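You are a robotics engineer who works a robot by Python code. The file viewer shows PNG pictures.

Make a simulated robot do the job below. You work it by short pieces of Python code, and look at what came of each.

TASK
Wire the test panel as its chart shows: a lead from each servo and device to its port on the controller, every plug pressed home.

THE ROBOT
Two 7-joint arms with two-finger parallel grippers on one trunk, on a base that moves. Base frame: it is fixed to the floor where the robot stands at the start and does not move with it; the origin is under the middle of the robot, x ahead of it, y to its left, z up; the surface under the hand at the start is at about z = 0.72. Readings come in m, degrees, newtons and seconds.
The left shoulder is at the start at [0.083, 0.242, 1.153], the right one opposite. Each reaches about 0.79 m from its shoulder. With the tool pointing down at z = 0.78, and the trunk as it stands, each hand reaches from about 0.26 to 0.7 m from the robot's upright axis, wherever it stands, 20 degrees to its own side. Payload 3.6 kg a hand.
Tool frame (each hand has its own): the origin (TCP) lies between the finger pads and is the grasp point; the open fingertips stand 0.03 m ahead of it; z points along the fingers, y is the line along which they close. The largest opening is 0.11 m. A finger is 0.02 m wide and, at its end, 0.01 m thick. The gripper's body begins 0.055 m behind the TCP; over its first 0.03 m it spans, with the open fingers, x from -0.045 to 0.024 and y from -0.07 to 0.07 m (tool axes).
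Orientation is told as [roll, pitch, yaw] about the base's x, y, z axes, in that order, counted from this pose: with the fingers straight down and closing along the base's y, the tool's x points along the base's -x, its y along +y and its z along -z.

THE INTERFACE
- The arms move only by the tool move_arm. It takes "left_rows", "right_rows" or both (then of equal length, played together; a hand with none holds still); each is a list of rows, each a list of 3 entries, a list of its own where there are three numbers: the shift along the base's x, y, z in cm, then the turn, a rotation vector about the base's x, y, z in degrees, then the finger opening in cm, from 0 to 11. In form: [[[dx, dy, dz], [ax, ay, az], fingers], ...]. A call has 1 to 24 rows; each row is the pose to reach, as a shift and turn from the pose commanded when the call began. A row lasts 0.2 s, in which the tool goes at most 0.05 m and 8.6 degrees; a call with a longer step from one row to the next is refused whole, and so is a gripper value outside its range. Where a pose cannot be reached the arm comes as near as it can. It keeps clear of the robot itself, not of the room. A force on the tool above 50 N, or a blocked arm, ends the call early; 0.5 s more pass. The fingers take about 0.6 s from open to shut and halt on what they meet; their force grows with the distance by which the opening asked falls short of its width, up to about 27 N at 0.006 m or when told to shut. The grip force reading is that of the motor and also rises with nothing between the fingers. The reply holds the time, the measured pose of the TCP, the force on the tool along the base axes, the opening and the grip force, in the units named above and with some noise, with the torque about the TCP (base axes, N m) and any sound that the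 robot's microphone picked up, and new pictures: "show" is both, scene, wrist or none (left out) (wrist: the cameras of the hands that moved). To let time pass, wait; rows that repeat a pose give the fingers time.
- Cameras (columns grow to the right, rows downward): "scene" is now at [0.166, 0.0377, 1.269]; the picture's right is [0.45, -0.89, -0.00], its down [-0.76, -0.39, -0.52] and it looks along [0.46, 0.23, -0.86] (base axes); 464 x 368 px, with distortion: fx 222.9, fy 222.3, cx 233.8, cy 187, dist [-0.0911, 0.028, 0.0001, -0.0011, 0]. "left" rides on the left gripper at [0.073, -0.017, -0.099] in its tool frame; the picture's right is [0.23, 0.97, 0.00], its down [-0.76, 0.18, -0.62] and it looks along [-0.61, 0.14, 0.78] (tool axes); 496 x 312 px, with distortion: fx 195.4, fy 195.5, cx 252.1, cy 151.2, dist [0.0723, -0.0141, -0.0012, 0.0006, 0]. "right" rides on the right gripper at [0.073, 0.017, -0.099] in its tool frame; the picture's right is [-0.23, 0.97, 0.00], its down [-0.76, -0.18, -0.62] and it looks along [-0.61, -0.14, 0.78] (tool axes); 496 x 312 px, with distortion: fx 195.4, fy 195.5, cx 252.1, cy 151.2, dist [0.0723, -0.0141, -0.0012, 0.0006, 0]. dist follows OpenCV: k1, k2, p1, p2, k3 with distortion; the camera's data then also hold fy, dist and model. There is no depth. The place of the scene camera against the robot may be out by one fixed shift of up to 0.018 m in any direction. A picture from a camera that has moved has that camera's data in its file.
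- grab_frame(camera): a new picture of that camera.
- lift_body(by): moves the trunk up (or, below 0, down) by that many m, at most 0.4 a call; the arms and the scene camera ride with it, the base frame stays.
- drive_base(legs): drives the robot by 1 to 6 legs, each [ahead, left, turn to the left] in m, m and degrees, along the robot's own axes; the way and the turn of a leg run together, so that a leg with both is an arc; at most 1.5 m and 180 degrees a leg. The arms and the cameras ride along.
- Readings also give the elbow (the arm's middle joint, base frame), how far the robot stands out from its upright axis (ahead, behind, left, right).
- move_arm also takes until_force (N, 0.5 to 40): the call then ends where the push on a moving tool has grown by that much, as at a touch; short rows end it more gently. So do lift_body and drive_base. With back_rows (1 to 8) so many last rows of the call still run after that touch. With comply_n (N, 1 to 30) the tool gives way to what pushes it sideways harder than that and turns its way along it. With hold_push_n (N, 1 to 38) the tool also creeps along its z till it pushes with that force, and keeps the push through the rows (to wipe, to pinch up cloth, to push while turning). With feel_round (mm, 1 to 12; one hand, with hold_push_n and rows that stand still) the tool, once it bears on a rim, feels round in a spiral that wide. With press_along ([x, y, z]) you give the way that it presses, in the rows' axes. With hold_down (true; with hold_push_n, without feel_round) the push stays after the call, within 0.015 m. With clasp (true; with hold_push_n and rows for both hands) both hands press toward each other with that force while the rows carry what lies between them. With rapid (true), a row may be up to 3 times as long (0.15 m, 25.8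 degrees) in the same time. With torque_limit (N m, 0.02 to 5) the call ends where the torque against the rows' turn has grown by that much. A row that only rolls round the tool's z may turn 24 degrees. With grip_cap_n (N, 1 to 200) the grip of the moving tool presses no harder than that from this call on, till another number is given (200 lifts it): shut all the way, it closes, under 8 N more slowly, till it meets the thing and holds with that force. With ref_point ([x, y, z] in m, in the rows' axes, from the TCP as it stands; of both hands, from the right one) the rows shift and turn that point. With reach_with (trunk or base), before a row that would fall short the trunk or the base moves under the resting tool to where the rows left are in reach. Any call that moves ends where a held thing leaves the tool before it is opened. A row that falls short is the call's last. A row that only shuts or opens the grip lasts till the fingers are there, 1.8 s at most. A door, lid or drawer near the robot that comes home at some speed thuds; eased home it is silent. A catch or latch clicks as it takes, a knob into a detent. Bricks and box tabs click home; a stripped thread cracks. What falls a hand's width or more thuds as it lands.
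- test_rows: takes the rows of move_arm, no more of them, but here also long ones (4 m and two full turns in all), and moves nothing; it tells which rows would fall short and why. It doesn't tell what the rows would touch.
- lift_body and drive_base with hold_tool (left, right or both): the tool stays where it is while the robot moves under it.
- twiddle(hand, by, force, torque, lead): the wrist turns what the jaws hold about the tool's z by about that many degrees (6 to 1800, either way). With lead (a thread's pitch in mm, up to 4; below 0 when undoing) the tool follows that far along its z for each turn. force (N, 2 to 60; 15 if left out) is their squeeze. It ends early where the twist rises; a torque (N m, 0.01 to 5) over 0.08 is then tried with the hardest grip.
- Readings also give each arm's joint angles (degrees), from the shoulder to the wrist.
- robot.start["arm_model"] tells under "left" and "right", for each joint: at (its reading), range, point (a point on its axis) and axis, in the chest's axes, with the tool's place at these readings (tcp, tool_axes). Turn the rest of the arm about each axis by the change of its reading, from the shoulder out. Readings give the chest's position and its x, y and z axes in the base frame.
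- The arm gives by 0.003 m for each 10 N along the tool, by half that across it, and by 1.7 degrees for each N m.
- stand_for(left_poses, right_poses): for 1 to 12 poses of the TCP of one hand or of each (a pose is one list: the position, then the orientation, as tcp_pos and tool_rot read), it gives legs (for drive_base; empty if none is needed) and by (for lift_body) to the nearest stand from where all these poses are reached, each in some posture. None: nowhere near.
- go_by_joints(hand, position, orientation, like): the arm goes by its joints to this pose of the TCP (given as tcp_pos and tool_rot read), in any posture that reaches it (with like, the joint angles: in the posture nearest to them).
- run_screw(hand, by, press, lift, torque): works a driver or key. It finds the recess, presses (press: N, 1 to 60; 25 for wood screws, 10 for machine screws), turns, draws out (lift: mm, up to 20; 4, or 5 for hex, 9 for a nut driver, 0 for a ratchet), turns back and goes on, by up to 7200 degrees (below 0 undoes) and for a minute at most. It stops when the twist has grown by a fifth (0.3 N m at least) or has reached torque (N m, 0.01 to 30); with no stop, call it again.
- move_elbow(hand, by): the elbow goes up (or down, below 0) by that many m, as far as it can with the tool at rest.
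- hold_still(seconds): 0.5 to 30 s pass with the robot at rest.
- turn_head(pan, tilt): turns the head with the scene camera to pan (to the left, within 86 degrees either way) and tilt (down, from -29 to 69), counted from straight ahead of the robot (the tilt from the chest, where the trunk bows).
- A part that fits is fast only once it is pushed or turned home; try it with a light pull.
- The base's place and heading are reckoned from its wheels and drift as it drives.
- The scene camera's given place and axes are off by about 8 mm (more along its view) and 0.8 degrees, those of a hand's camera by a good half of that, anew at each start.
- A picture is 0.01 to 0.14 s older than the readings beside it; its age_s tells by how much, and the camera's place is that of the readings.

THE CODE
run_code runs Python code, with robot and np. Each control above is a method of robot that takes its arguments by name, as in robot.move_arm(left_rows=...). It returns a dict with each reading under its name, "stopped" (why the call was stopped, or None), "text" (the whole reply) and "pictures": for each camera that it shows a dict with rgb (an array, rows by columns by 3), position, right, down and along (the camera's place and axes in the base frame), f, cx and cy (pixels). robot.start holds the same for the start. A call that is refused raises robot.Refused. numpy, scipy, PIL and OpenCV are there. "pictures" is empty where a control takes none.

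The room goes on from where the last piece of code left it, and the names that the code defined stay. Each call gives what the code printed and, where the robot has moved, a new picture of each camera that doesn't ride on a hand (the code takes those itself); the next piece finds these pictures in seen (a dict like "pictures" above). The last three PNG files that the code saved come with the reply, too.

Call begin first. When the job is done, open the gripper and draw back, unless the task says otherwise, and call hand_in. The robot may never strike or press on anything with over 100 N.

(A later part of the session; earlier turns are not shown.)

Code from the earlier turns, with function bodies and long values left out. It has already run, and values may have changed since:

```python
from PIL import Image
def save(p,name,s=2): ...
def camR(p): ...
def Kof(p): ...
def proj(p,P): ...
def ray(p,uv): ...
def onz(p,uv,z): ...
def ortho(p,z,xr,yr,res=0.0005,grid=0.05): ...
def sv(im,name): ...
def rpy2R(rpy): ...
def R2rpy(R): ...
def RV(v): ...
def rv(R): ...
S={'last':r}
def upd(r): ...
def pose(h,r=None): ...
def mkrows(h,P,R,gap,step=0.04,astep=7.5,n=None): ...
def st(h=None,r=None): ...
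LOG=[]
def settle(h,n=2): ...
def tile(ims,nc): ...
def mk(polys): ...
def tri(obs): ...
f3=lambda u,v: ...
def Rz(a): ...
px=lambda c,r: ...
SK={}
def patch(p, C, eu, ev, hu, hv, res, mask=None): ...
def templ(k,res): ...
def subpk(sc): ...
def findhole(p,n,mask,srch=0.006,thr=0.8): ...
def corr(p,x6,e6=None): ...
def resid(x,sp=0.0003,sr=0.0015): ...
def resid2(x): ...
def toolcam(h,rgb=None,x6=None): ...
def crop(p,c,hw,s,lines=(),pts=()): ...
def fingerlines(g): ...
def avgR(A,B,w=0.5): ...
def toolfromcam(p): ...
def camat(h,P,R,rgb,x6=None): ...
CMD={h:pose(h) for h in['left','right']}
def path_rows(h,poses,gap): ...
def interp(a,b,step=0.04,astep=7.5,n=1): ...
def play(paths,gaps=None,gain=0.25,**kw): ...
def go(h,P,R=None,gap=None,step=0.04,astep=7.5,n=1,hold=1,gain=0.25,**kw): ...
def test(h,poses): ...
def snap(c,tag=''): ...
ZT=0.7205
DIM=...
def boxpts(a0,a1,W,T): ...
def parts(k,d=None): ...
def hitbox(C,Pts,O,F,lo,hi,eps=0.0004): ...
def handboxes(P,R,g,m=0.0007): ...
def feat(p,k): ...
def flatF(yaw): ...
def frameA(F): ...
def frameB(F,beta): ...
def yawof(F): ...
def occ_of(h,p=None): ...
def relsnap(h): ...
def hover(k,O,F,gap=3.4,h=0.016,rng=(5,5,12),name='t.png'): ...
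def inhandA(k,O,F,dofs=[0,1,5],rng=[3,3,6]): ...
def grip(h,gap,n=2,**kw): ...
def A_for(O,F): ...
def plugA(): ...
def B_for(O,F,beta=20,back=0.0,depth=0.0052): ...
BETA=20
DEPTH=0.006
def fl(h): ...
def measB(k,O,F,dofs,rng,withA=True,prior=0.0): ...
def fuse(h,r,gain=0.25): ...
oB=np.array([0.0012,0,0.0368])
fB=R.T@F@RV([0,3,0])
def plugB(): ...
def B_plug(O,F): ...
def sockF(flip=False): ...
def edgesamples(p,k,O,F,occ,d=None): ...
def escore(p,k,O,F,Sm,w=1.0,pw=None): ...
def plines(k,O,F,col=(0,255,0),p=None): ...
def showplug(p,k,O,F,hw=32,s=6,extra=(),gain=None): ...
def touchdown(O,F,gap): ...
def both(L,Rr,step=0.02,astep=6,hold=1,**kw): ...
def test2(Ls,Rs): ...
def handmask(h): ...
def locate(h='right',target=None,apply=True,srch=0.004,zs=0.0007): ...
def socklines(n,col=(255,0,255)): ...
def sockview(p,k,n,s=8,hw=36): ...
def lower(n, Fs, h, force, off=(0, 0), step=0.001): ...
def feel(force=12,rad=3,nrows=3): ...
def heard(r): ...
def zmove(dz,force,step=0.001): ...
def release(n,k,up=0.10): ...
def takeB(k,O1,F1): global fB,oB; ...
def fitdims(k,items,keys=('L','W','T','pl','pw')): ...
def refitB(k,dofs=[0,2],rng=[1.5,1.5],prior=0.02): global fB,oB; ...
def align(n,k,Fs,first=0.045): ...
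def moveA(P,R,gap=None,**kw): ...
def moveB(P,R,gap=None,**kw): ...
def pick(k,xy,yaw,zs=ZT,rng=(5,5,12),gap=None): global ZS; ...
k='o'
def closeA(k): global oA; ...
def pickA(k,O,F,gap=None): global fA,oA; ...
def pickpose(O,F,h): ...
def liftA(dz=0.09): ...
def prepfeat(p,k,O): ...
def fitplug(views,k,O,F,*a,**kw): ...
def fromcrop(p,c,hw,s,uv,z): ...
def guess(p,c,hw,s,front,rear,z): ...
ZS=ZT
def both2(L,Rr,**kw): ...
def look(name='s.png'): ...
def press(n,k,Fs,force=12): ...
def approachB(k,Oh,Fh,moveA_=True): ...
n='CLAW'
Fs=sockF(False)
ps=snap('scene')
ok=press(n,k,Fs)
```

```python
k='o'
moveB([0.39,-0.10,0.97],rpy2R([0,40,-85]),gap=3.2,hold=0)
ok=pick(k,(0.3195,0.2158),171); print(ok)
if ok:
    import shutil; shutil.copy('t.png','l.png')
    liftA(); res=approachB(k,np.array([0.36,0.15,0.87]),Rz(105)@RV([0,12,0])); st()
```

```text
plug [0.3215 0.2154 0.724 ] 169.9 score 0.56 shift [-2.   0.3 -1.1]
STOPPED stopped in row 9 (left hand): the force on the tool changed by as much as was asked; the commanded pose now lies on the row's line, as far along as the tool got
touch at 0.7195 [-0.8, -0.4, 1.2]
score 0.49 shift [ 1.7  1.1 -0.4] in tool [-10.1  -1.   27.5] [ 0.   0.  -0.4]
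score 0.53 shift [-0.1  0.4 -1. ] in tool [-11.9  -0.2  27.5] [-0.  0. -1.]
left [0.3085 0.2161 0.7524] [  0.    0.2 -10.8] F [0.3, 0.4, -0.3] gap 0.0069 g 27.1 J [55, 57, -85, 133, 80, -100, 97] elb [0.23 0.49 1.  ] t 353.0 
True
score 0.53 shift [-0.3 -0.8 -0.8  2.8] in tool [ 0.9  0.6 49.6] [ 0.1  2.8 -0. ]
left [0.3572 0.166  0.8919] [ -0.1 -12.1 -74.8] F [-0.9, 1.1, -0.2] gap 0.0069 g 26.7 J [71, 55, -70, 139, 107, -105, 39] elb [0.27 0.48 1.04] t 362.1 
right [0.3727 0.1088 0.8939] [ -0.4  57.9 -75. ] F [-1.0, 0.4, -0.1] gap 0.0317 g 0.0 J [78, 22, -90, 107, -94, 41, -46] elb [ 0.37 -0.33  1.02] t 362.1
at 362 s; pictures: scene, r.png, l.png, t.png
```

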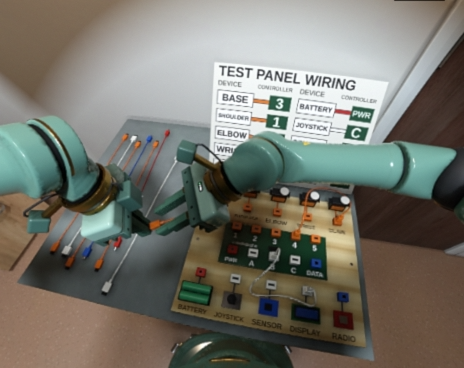

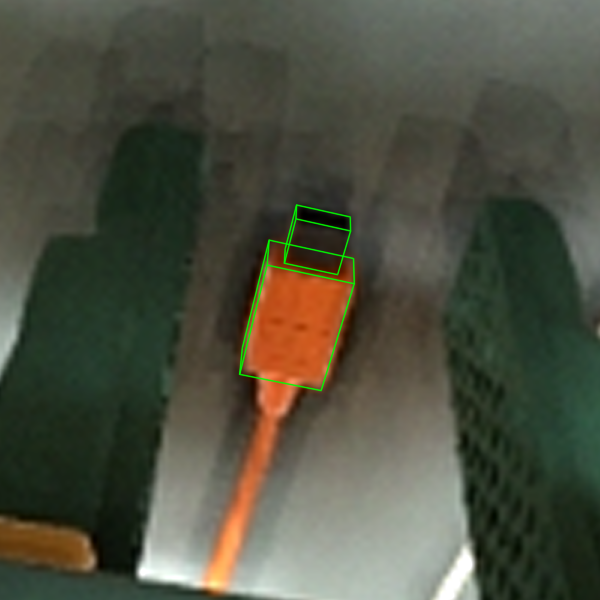

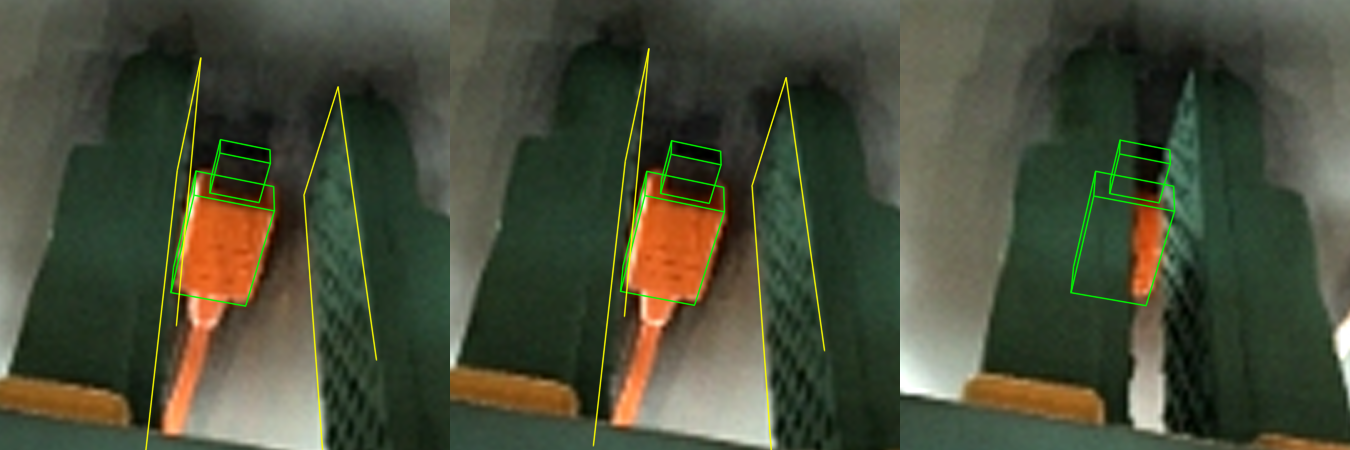

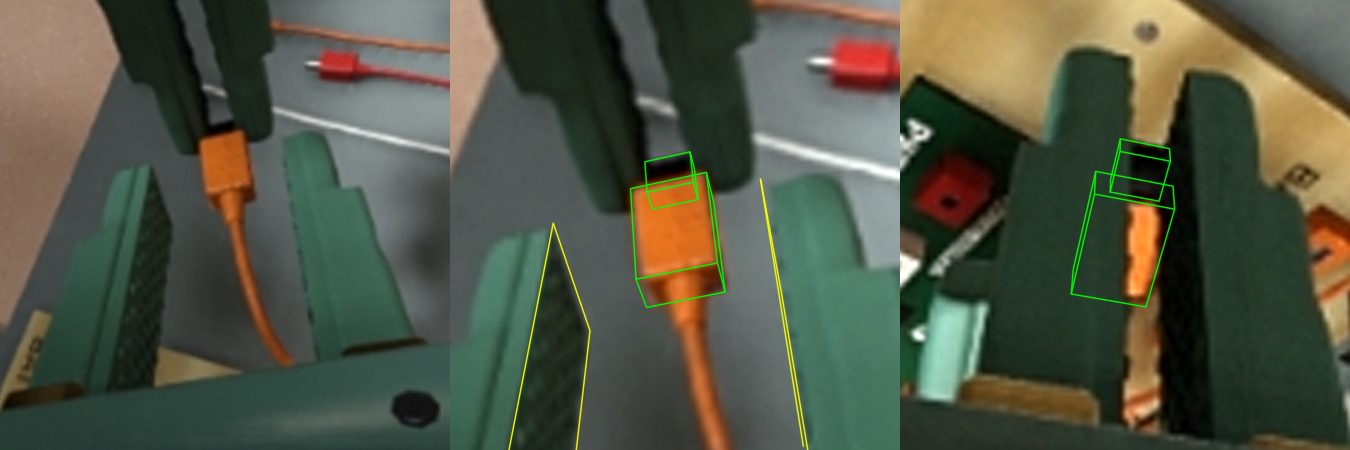

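```python
def takeB(k,O1,F1):
    global oB,fB
    O,F=plugA()
    go('right',*B_for(O1,F,BETA,0.004,DEPTH),step=0.008,hold=2,gain=0)
    O2,F2,im1=measB(k,O1,F1,[0,1,2],[1.5,3,1.5],prior=0.01)
    go('right',*B_for(O2,F,BETA,0.0003,DEPTH),step=0.008,hold=1,gain=0)
    r=grip('right',0,3)
    if abs(r['right_finger_gap']-(DIM[k]['W']-0.0012))>0.0016: print('odd gap'); sv(im1,'t.png'); return False
    grip('left',5,3)
    pb=relsnap('right'); P,R=CMD['right']; O2=O2-R[:,1]*((O2-P)@R[:,1])
    O3,F3,s,v=fitplug([(pb,occ_of('right',pb))],k,O2,F1,[0,2,4],[2,2,6],prior=0.01)
    oB=R.T@(O3-P); fB=R.T@F3; print('in B',np.round(oB*1000,1),'beta',round(np.degrees(np.arctan2(fB[0,0],fB[2,0])),1),'score',round(s,2))
    pa=relsnap('left')
    sv(np.hstack([im1,showplug(pb,k,O3,F3,28.125,8),showplug(pa,k,O3,F3,28.125,8)]),'t.png')
    P,R=CMD['left']; go('left',P+F[:,0]*0.03,step=0.02,hold=0); go('left',P+F[:,0]*0.06+[0.04,0,0.02],step=0.02,hold=0); return True
def drag(y=0.16,ztop=1.01,zlow=0.88,ylow=0.11):
    moveA([0.55,y+0.16,0.88],rpy2R([0,0,-120]),gap=6,hold=0)
    Fd=Rz(145)@RV([0,30,0])
    moveB(*B_plug(np.array([0.33,y,0.92]),Fd),step=0.015,astep=5,hold=0)
    moveB(*B_plug(np.array([0.31,y,ztop]),Fd),step=0.012,astep=4)
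    moveB(*B_plug(np.array([0.305,ylow,zlow]),Rz(150)@RV([0,62,0])),step=0.012,astep=4)
def lookA(x,y,z=0.84,yaw=-175):
    moveA([x,y,z],rpy2R([0,0,yaw]),gap=8); st()
    p=snap('left'); sv(crop(p,(252,100),(130,100),4),'l.png'); return p
if takeB(k,*res):
    drag(0.17); p=lookA(0.53,0.15)
```

```text
score 0.53 shift [ 0.2  0.5 -0.5] in tool [ 1.6 -0.5 39.9] [-0.   2.8  0. ]
right [0.3695 0.1193 0.8864] [ -0.1  57.8 -75.1] F [0.5, 0.1, 0.1] gap 0.0119 g 27.5 J [78, 20, -91, 106, -96, 40, -44] elb [ 0.37 -0.32  1.01] t 364.9 
left [0.3563 0.1665 0.8926] [ -0.2 -12.3 -75.1] F [0.0, 0.5, 0.0] gap 0.0496 g 0.1 J [71, 55, -70, 139, 107, -105, 38] elb [0.27 0.48 1.04] t 365.9 
in B [ 2.1  0.  36.3] beta 16.5 score 0.64
left [0.5305 0.1491 0.8401] [   0.2    0.  -175. ] F [0.3, 0.0, -0.8] gap 0.0796 g 0.1 J [70, 29, -64, 92, 106, -124, -78] elb [0.34 0.37 0.99] t 379.2 
right [0.3138 0.1048 0.9164] [  0.2  11.7 -29.8] F [-0.1, -0.4, 0.0] gap 0.0118 g 27.3 J [111, -4, -103, 104, -97, 78, -69] elb [ 0.4  -0.19  1.18] t 379.2
at 379 s; pictures: scene, t.png, l.png
```

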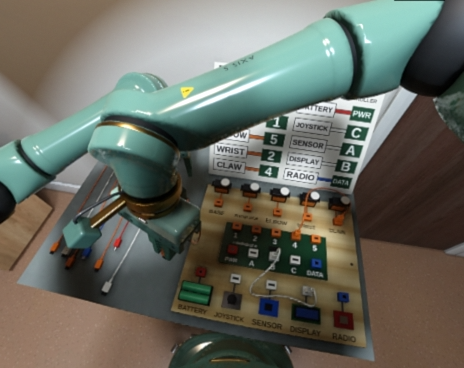

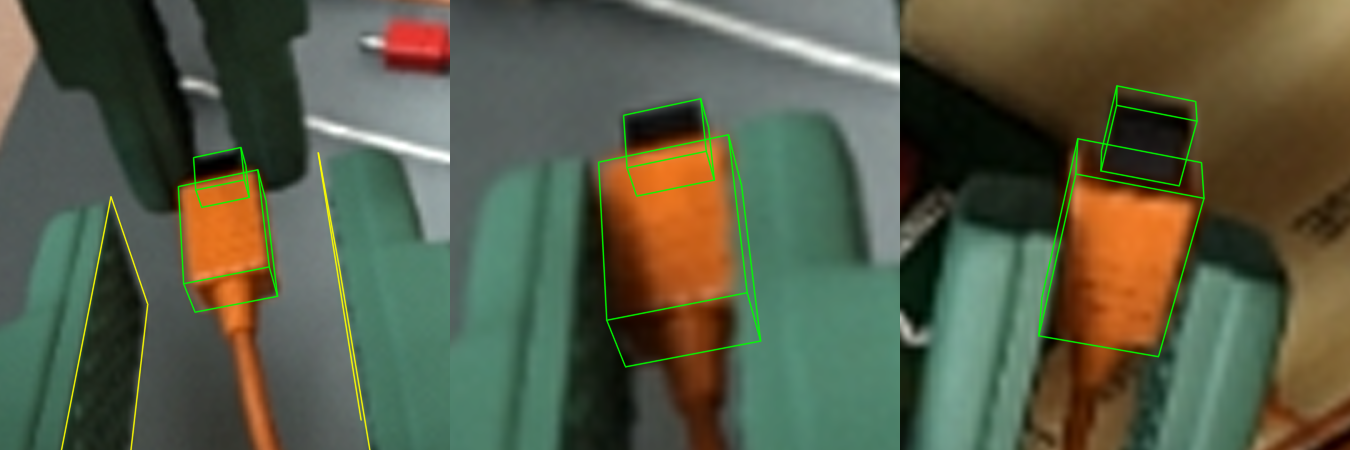

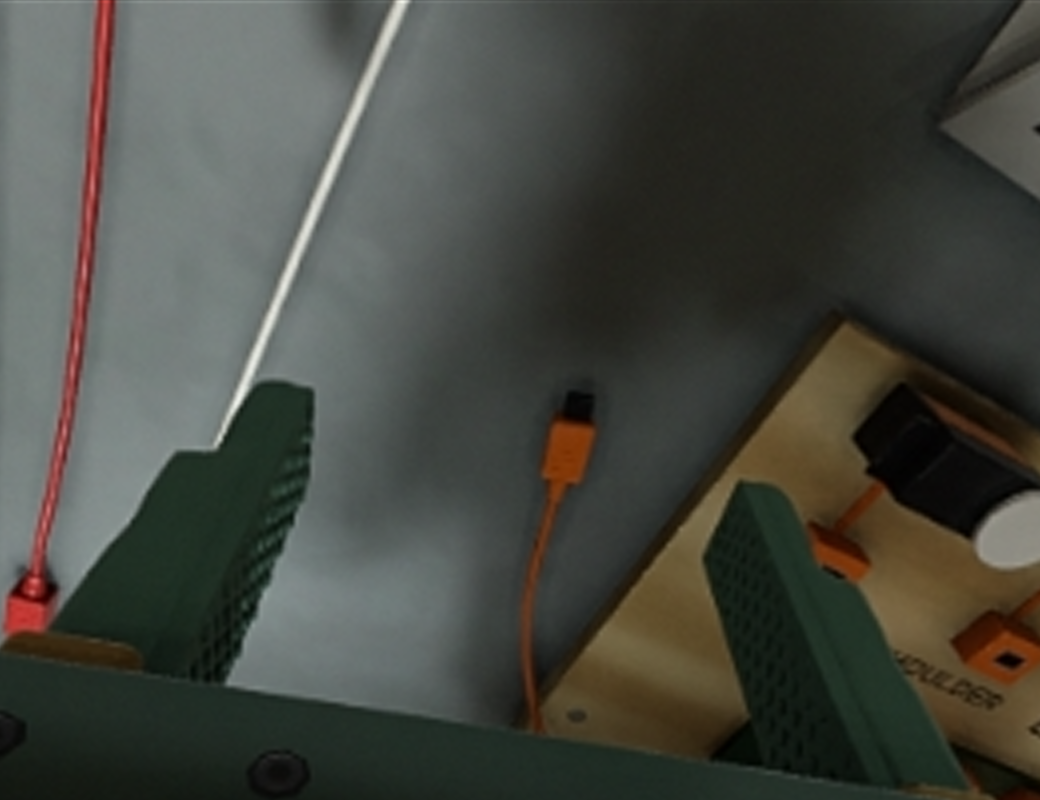

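```python
def pick2(k,xy,yaw,side=True,rng=(5,5,12)):
    global ZS
    ZS=ZT; O=np.array([*xy,ZS+DIM[k]['T']/2]); F=flatF(yaw); views=[]
    if side:
        R=Rz(75)@frameA(F); P=O+R[:,0]*(-0.012)-F[:,0]*0.008; P[2]=0.805
        moveA(P,R,gap=10,hold=2); v1=snap('left'); views.append((v1,occ_of('left',v1)))
    moveA(*pickpose(O,F,0.045),gap=3.4,hold=0)
    O,F=hover(k,O,F,h=0.02,rng=rng,name='r.png')
    if side:
        v2=LOG[-1]; O1,F1,s,v=fitplug(views,k,O,F,[0,1,4],[3,3,12],prior=0.005); print('side fit',np.round(v,1),round(s,2))
        im=np.asarray(Image.open('r.png')); sv(np.hstack([im,showplug(v1,k,O1,F1,37.5,8)]),'r.png')
        if abs(v[2])>8: print('tilted'); S['pk']=(O,F); return False
    return pickA(k,O,F)
xy,yaw=guess(p,(252,100),(130,100),4,(573,423),(563,480),ZT+0.007)
ok=pick2(k,xy,yaw); print(ok)
```

```text
[0.507  0.126  0.7275] 11.1 19.5
plug [0.5068 0.1264 0.724 ] 6.3 score 0.55 shift [-0.1  1.1 -4.8]
side fit [-0.2 -1.   0.8] 0.55
STOPPED stopped in row 8 (left hand): the force on the tool changed by as much as was asked; the commanded pose now lies on the row's line, as far along as the tool got
touch at 0.7194 [-0.7, -0.5, 0.5]
score 0.47 shift [-0.4 -0.3 -1.3] in tool [-12.2   0.5  27.5] [-0.   0.  -1.3]
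left [0.5195 0.1279 0.7516] [ 1.000e-01  2.000e-01 -1.736e+02] F [0.0, -1.2, -0.6] gap 0.0069 g 26.7 J [62, 24, -67, 85, 90, -110, -85] elb [0.32 0.35 0.95] t 389.3 
True
at 389 s; pictures: scene, r.png, t.png
```

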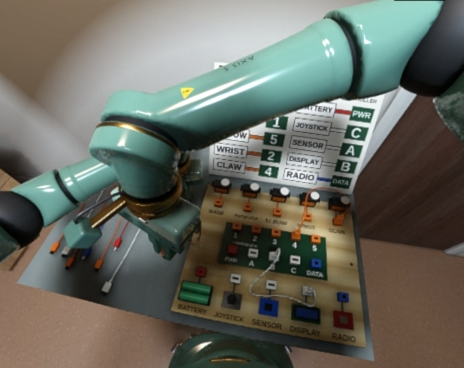

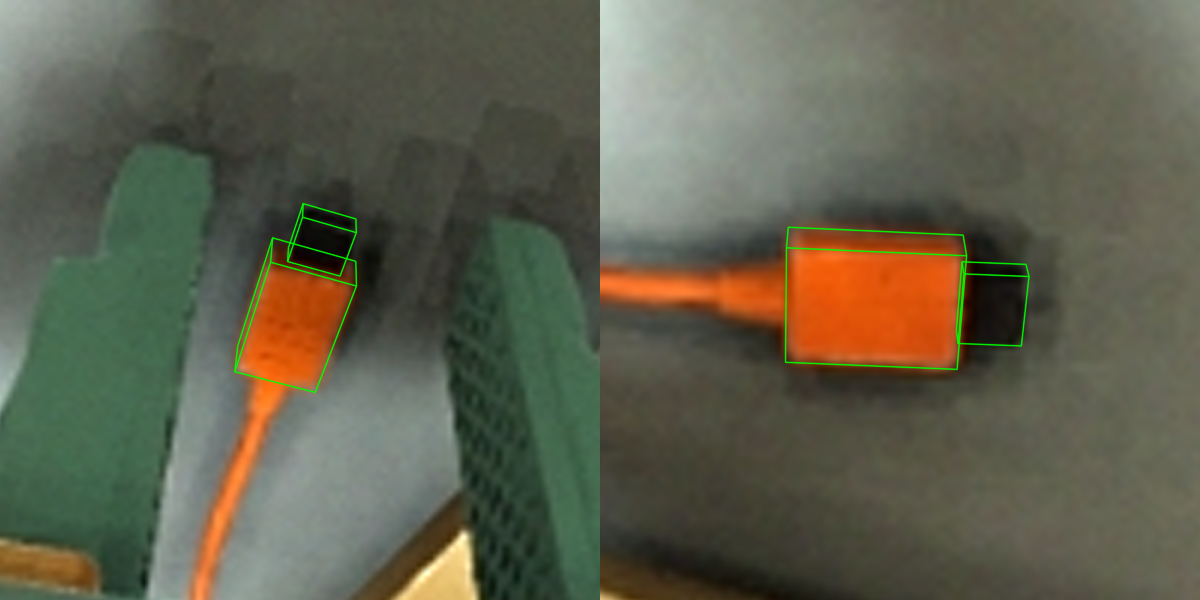

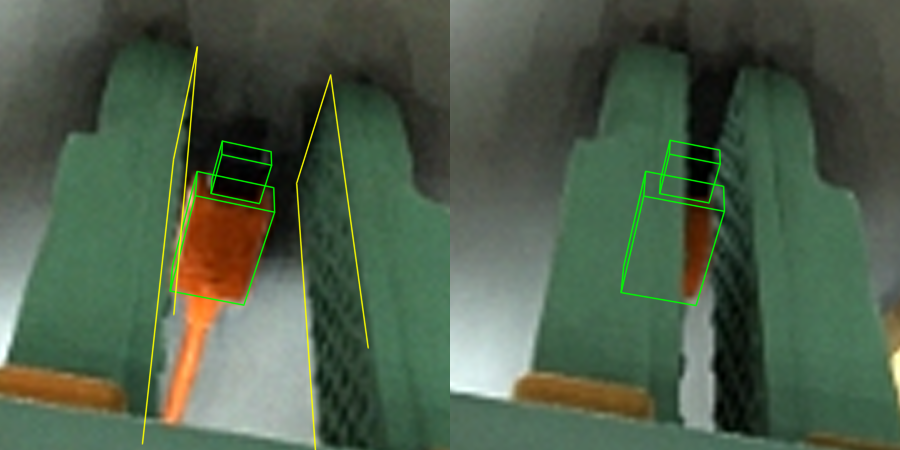

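```python
def carry(n,Fs,Aend,zc=0.96,mid=None):
    liftA(0.10)
    both2(A_for(np.array([0.47,0.16,zc]),Rz(45)@RV([0,5,0])),B_plug(np.array([0.38,-0.03,zc]),Rz(160)@RV([0,72,0])),hold=0)
    if mid is not None: both2(A_for(np.array([Aend[0],Aend[1]+0.03,zc]),Rz(85)@RV([0,15,0])),mid,hold=0)
    both2(A_for(np.array([Aend[0],Aend[1],zc-0.02]),Rz(88)@RV([0,15,0])),B_plug(SK[n]+[0.0,0,zc-0.02-SK[n][2]],Fs),hold=0)
    both2(A_for(np.array(Aend),Rz(88)@RV([0,18,0])),B_plug(SK[n]+[0.0,0,0.09],Fs)); st()
n='WRIST'; Fs=sockF(False)
carry(n,Fs,[0.44,0.02,0.90]); 
p=snap('right'); sv(crop(p,(252,100),(200,100),3.5),'r.png'); look()
```

```text
left [0.4425 0.0387 0.9205] [ -0.2 -17.8 -92. ] F [0.1, 0.1, -0.3] gap 0.0069 g 26.8 J [87, 30, -80, 112, 112, -96, 17] elb [0.37 0.38 1.07] t 398.1 
right [ 0.4406 -0.1939  0.8704] [  0.1 -16.6  -9.6] F [1.4, -0.3, 0.3] gap 0.0118 g 26.6 J [120, 41, -129, 129, -135, 74, -98] elb [ 0.33 -0.43  1.19] t 398.1
at 398 s; pictures: scene, r.png, s.png
```

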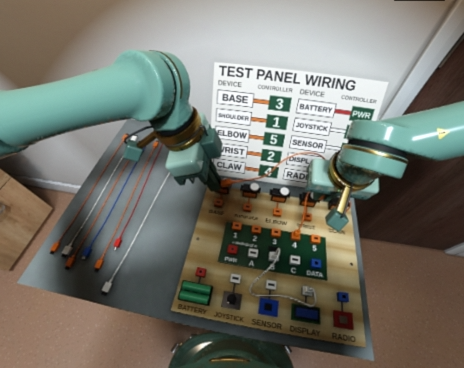

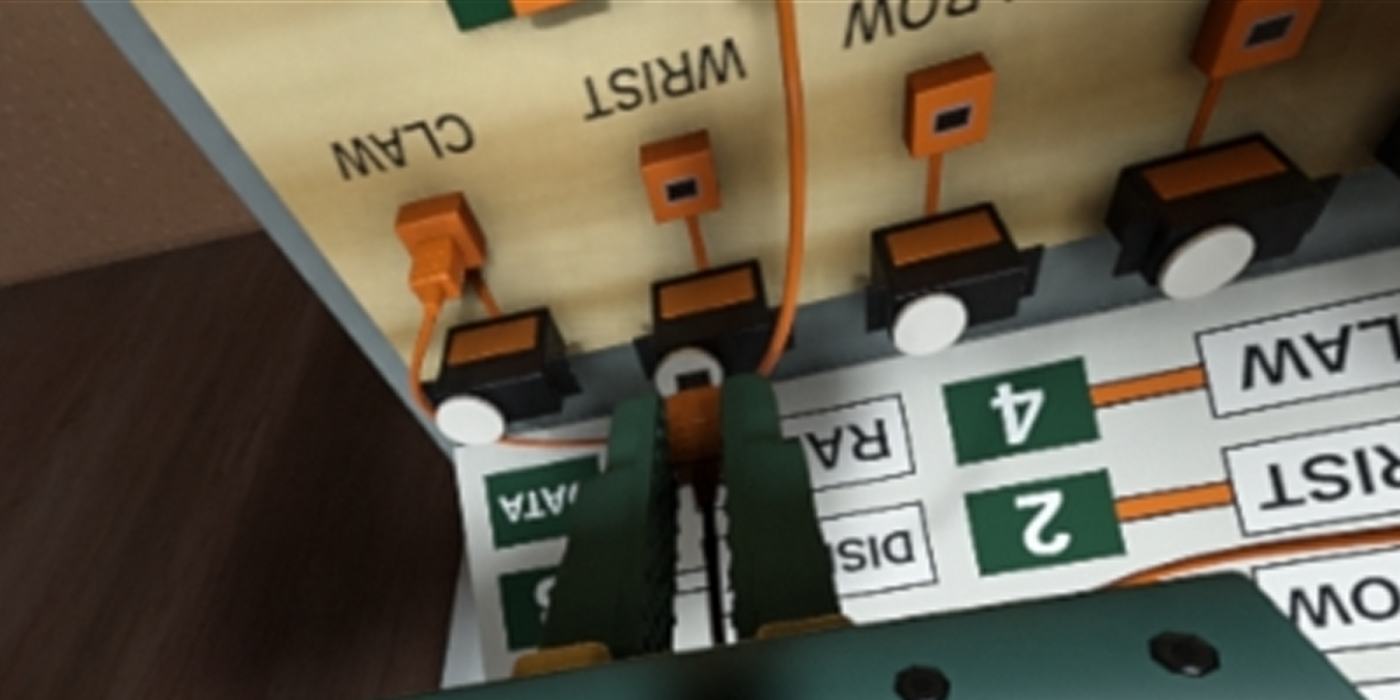

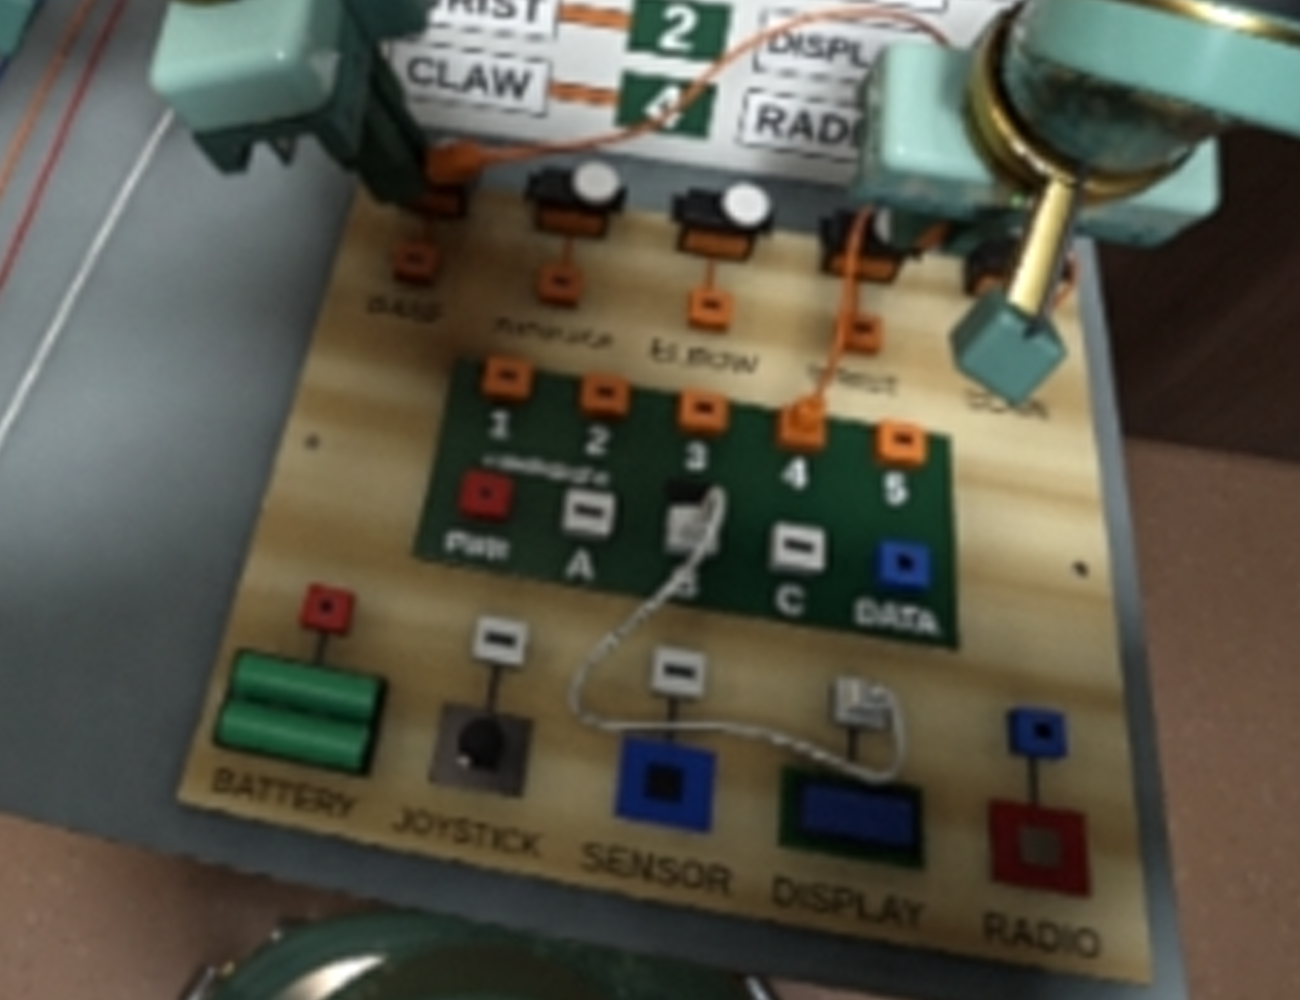

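```python
align(n,k,Fs)
```

```text
refit [0.3 0.1] score 0.49
holes {'SHOULDER': [1.1, 1.2], 'ELBOW': [1.1, 1.4], 'WRIST': [0.6, 1.7], '5': [1.0, 1.7]} corr [-1.4 -1.4  0.6]
holes {'SHOULDER': [0.3, -0.1], 'ELBOW': [-0.1, -0.4], '5': [-0.8, -1.1]} corr [ 1.   0.8 -0.5]
right [ 0.445  -0.1922  0.7926] [  0.  -16.4  -9.6] F [0.1, -0.6, -0.6] gap 0.0118 g 26.9 J [108, 37, -132, 121, -145, 69, -91] elb [ 0.35 -0.41  1.15] t 401.3
at 401 s; pictures: scene, t.png
```

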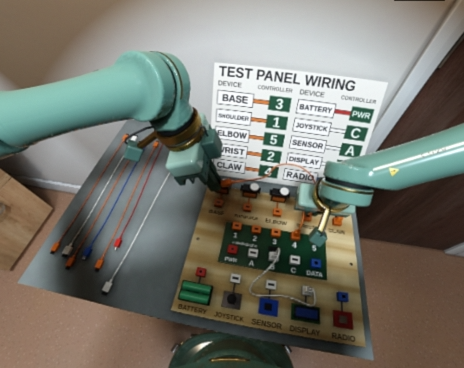

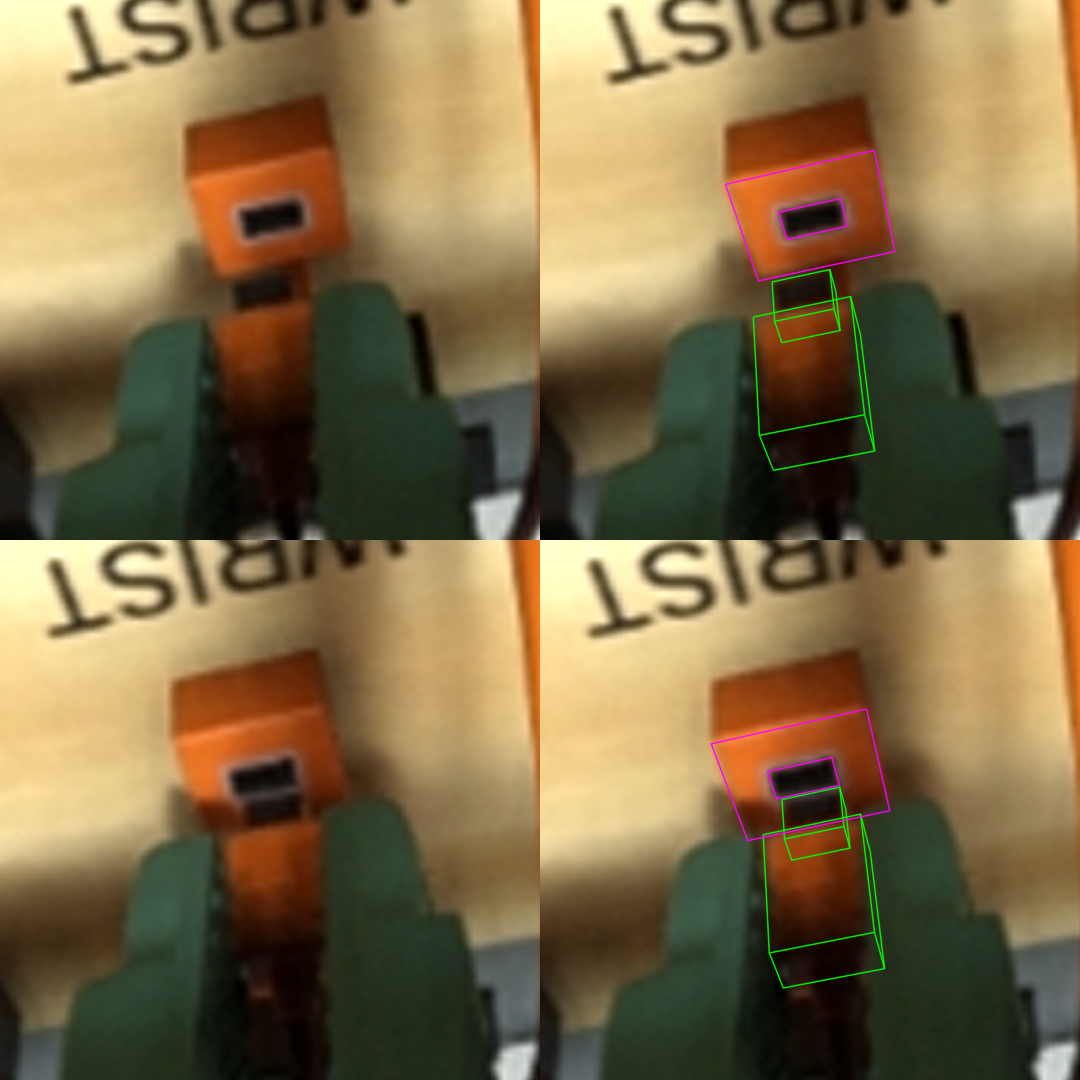

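```python
def seat(n,k,Fs):
    ok=press(n,k,Fs)
    if ok:
        im=release(n,k); t=np.asarray(Image.open('t.png')); sv(np.hstack([t[:540,:540],t[540:,:540],im]),'r.png')
    else: shutil.copy('t.png','r.png')
    return ok
ok=seat(n,k,Fs)
if ok:
    moveB([0.44,-0.14,0.97],rpy2R([0,30,-70]),gap=3.2,hold=0)
    res=approachB(k,np.array([0.43,0.02,0.90]),Rz(85)@RV([0,18,0])); st()
```

```text
STOPPED stopped in row 7 (right hand): the force on the tool changed by as much as was asked; the commanded pose now lies on the row's line, as far along as the tool got
height of face over socket 7.4 meas 8.1 F [-0.6, 1.1, -1.6] []
[]
moved [-1.5 -0.3 -8.6] turn [-0.2 -1.4 -0.1] F [-1.1, 0.2, 1.6] t 407.1
['the right tool went since the first touch: [-0.001, 0.0, -0.0047]', 'heard: snap', 'stopped in row 3 (right hand): it sank and bears again, or is held from two sides; the commanded pose is now the measured one']
face over socket -1.2 snap True
dz asked -6.0 went 0.0 stopped F [-1.4, -0.4, 2.4] []
dz asked 5.0 went 0.2 stopped F [-1.4, 0.8, -2.8] []
HOME
right [ 0.4438 -0.1939  0.78  ] [  0.  -17.6  -9.9] F [-0.8, 0.2, -0.3] gap 0.0269 g 0.0 J [106, 37, -133, 121, -149, 69, -89] elb [ 0.35 -0.41  1.14] t 410.9 
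score 0.43 shift [-0.5 -0.2 -0.9  3.2] in tool [ 0.9  0.2 49.3] [0.  3.1 0. ]
left [0.4315 0.0396 0.9198] [ -0.2 -17.8 -94.9] F [-0.5, -0.1, 0.0] gap 0.0069 g 27.3 J [87, 30, -80, 114, 113, -96, 15] elb [0.37 0.38 1.07] t 423.1 
right [ 0.4266 -0.0198  0.9275] [ -0.3  51.4 -95.1] F [-0.6, -0.7, 0.1] gap 0.0319 g 0.0 J [97, 44, -103, 122, -98, 31, -21] elb [ 0.33 -0.44  1.11] t 423.1
at 423 s; pictures: scene, r.png, t.png
```

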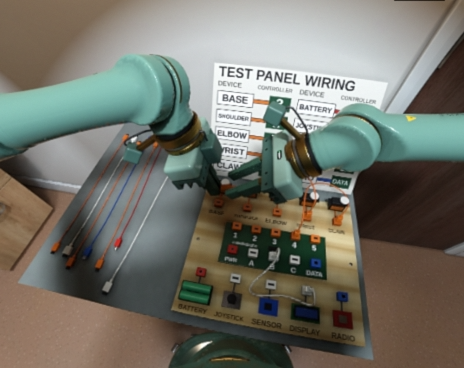

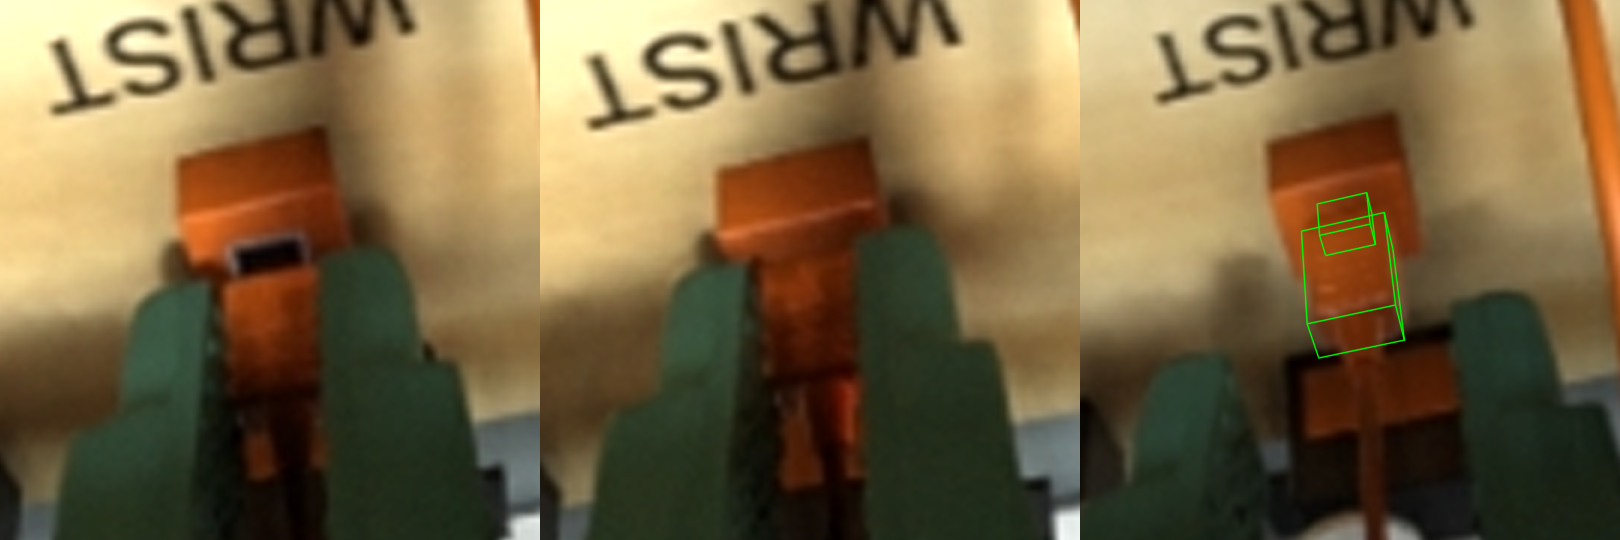

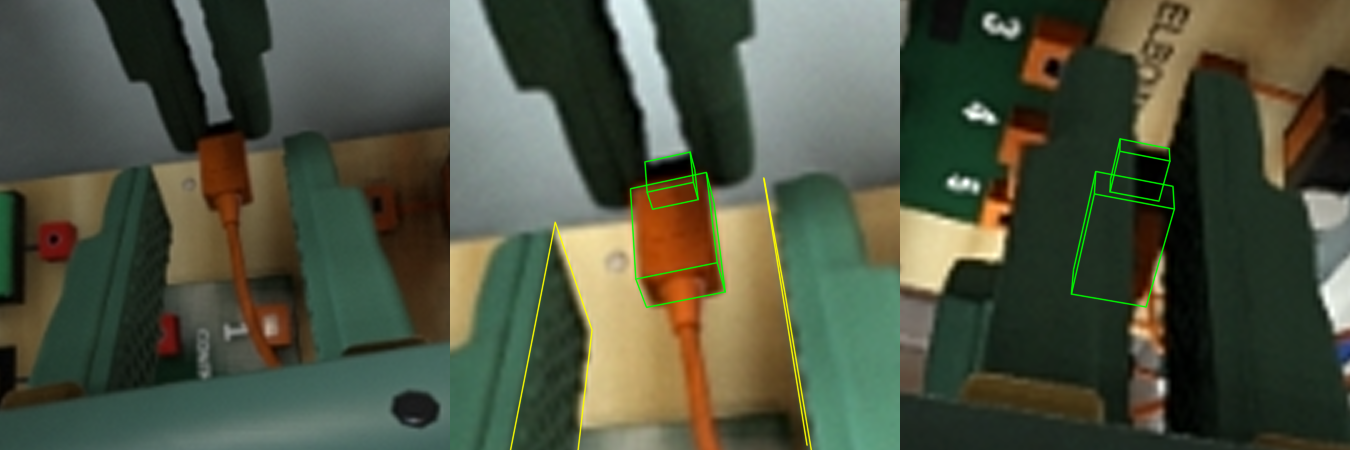

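```python
def parkA(): moveA([0.44,0.27,0.93],rpy2R([0,-5,-80]),gap=5,hold=0)
if takeB(k,*res):
    shutil.copy('t.png','r.png'); parkA()
    n='2'; Fs=sockF(False)
    moveB(*B_plug(np.array([0.45,-0.02,0.89]),Rz(140)@RV([0,55,0])),step=0.02,astep=6,hold=0)
    moveB(*B_plug(np.array([0.46,-0.04,0.85]),Fs),step=0.02,astep=6,hold=0)
    align(n,k,Fs); look()
```

```text
score 0.43 shift [ 0.5  0.1 -0.1] in tool [ 2.1 -0.1 40.1] [-0.   3.2 -0. ]
right [ 0.4275 -0.0099  0.9188] [  0.2  52.1 -94.6] F [-1.8, 0.4, 0.9] gap 0.0118 g 27.1 J [96, 42, -103, 120, -101, 30, -19] elb [ 0.34 -0.43  1.11] t 425.9 
left [0.431  0.0387 0.9202] [ -0.1 -17.8 -94.8] F [-0.2, 0.0, 0.7] gap 0.0502 g 0.0 J [86, 30, -80, 114, 113, -96, 16] elb [0.37 0.38 1.07] t 426.9 
in B [ 2.  -0.  35.9] beta 15.7 score 0.56
refit [ 0.4 -0.2] score 0.48
holes {'BASE': [3.1, 1.6], '1': [2.8, 0.9], '3': [3.0, -0.2], '5': [3.1, -1.3], 'A': [2.3, 0.3], 'C': [2.4, -0.8], 'DATA': [2.7, -1.5]} corr [-1.9 -0.2 -1.3]
holes {'BASE': [-2.7, -0.6], '1': [-1.9, -0.3], '3': [-1.6, 0.5], '5': [-1.5, 1.2], 'A': [-1.2, -0.1], 'C': [-1.0, 0.6]} corr [ 0.9 -0.1  0.9]
right [ 0.4077 -0.0584  0.7985] [  0.  -15.9  -9.9] F [0.7, 0.4, -0.2] gap 0.0118 g 26.9 J [111, 7, -132, 117, -135, 68, -69] elb [ 0.4  -0.26  1.18] t 438.1
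at 438 s; pictures: scene, r.png, t.png, s.png
```

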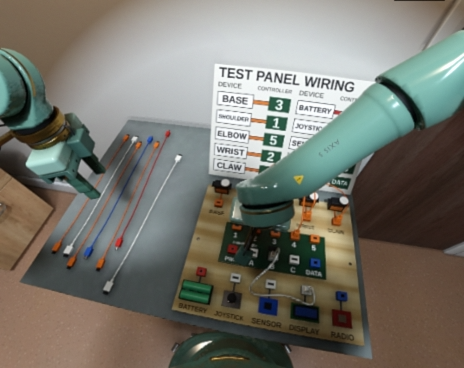

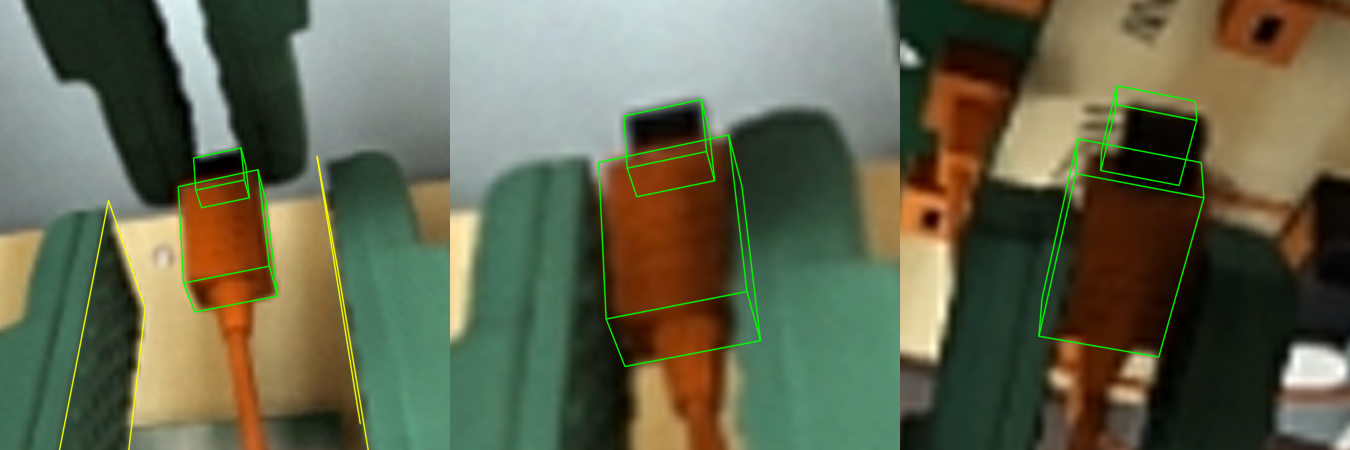

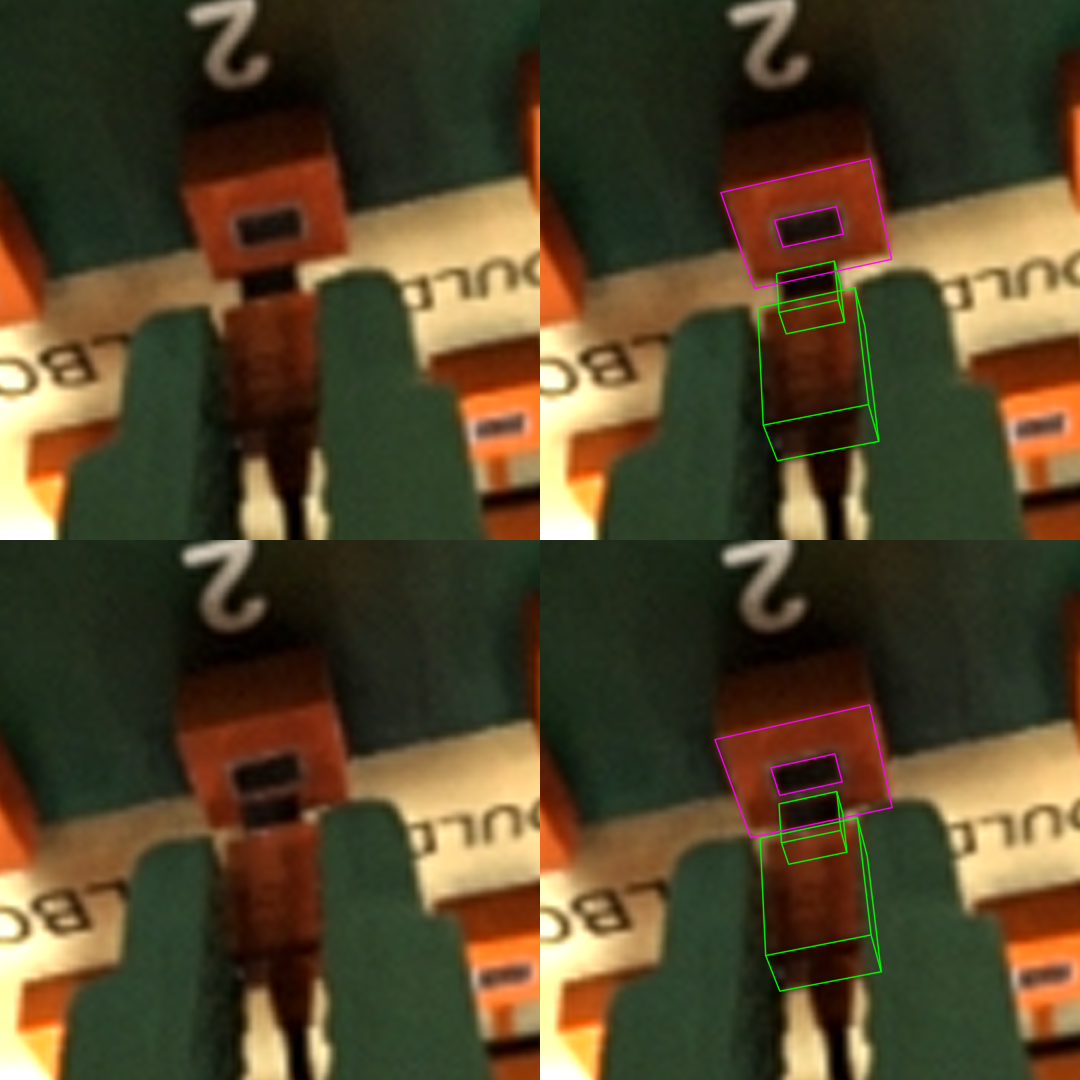

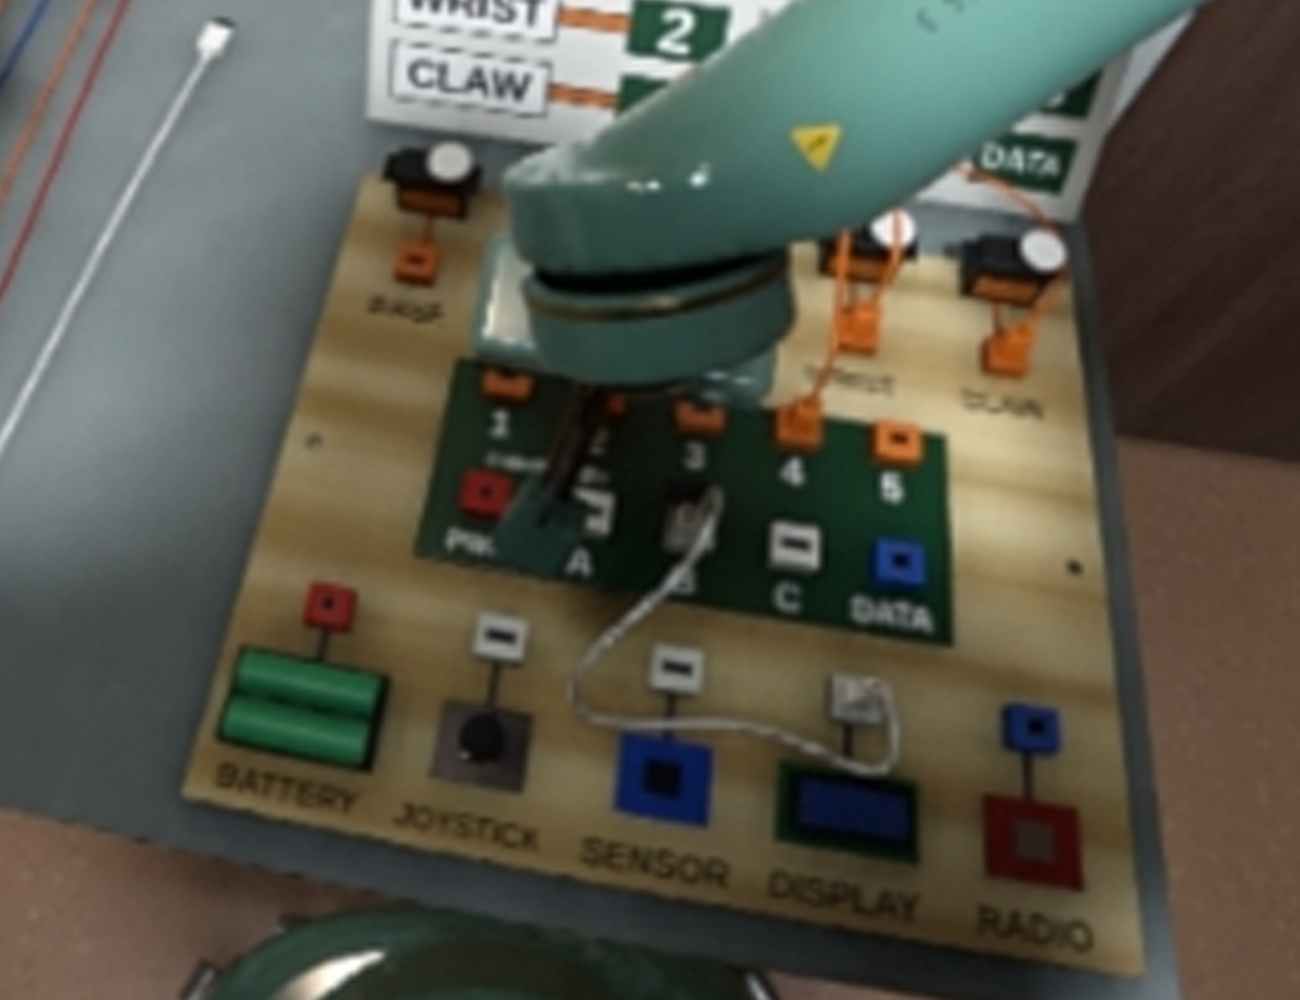

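```python
def align(n,k,Fs,first=0.045):
    ws=[B_plug(SK[n]+[0,0,h],Fs) for h in(first,0.022,0.0)]
    t=test('right',ws)
    if 'every row' not in t: print(t); return False
    go('right',*ws[0],step=0.02,astep=6,hold=0)
    go('right',*ws[1],step=0.008,hold=2); upd(robot.hold_still(seconds=1.0)); refitB(k); p,d=locate('right',n); im1=sockview(p,k,n,6,45)
    go('right',*B_plug(SK[n]+[0,0,0.0125],Fs),step=0.004,hold=2,gain=0); upd(robot.hold_still(seconds=0.6)); p,d=locate('right',n); im2=sockview(p,k,n,6,45); st('right')
    sv(np.hstack([im1[:,:540],im2]),'t.png'); return True
def parkB(): moveB([0.42,-0.32,0.96],rpy2R([0,10,-70]),gap=3.2)
ok=seat(n,k,Fs)
if ok:
    moveB([0.46,-0.12,0.93],rpy2R([0,10,-10]),gap=10); p=snap('right'); sv(crop(p,(252,100),(200,100),3.5),'t.png')
    parkB(); look()
```

```text
STOPPED stopped in row 8 (right hand): the force on the tool changed by as much as was asked; the commanded pose now lies on the row's line, as far along as the tool got
height of face over socket 7.2 meas 6.7 F [-1.7, -0.4, -0.3] []
[]
moved [-2.   1.2 -5.6] turn [ 0.1 -0.5 -0.2] F [-2.0, -0.7, 1.7] t 443.9
['the right tool went since the first touch: [-0.0007, -0.0001, -0.0044]', 'heard: snap', 'stopped in row 3 (right hand): it sank and bears again, or is held from two sides; the commanded pose is now the measured one']
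face over socket 1.6 snap True
dz asked -6.0 went 0.0 stopped F [-1.4, -0.6, 0.8] []
dz asked 5.0 went 0.1 stopped F [-1.6, 0.0, -2.3] []
HOME
right [ 0.4057 -0.0578  0.7848] [  0.2 -16.2 -10. ] F [0.3, -0.4, 0.1] gap 0.0271 g 0.0 J [109, 7, -134, 116, -138, 68, -68] elb [ 0.4  -0.26  1.16] t 447.4
at 457 s; pictures: scene, r.png, t.png, s.png
```

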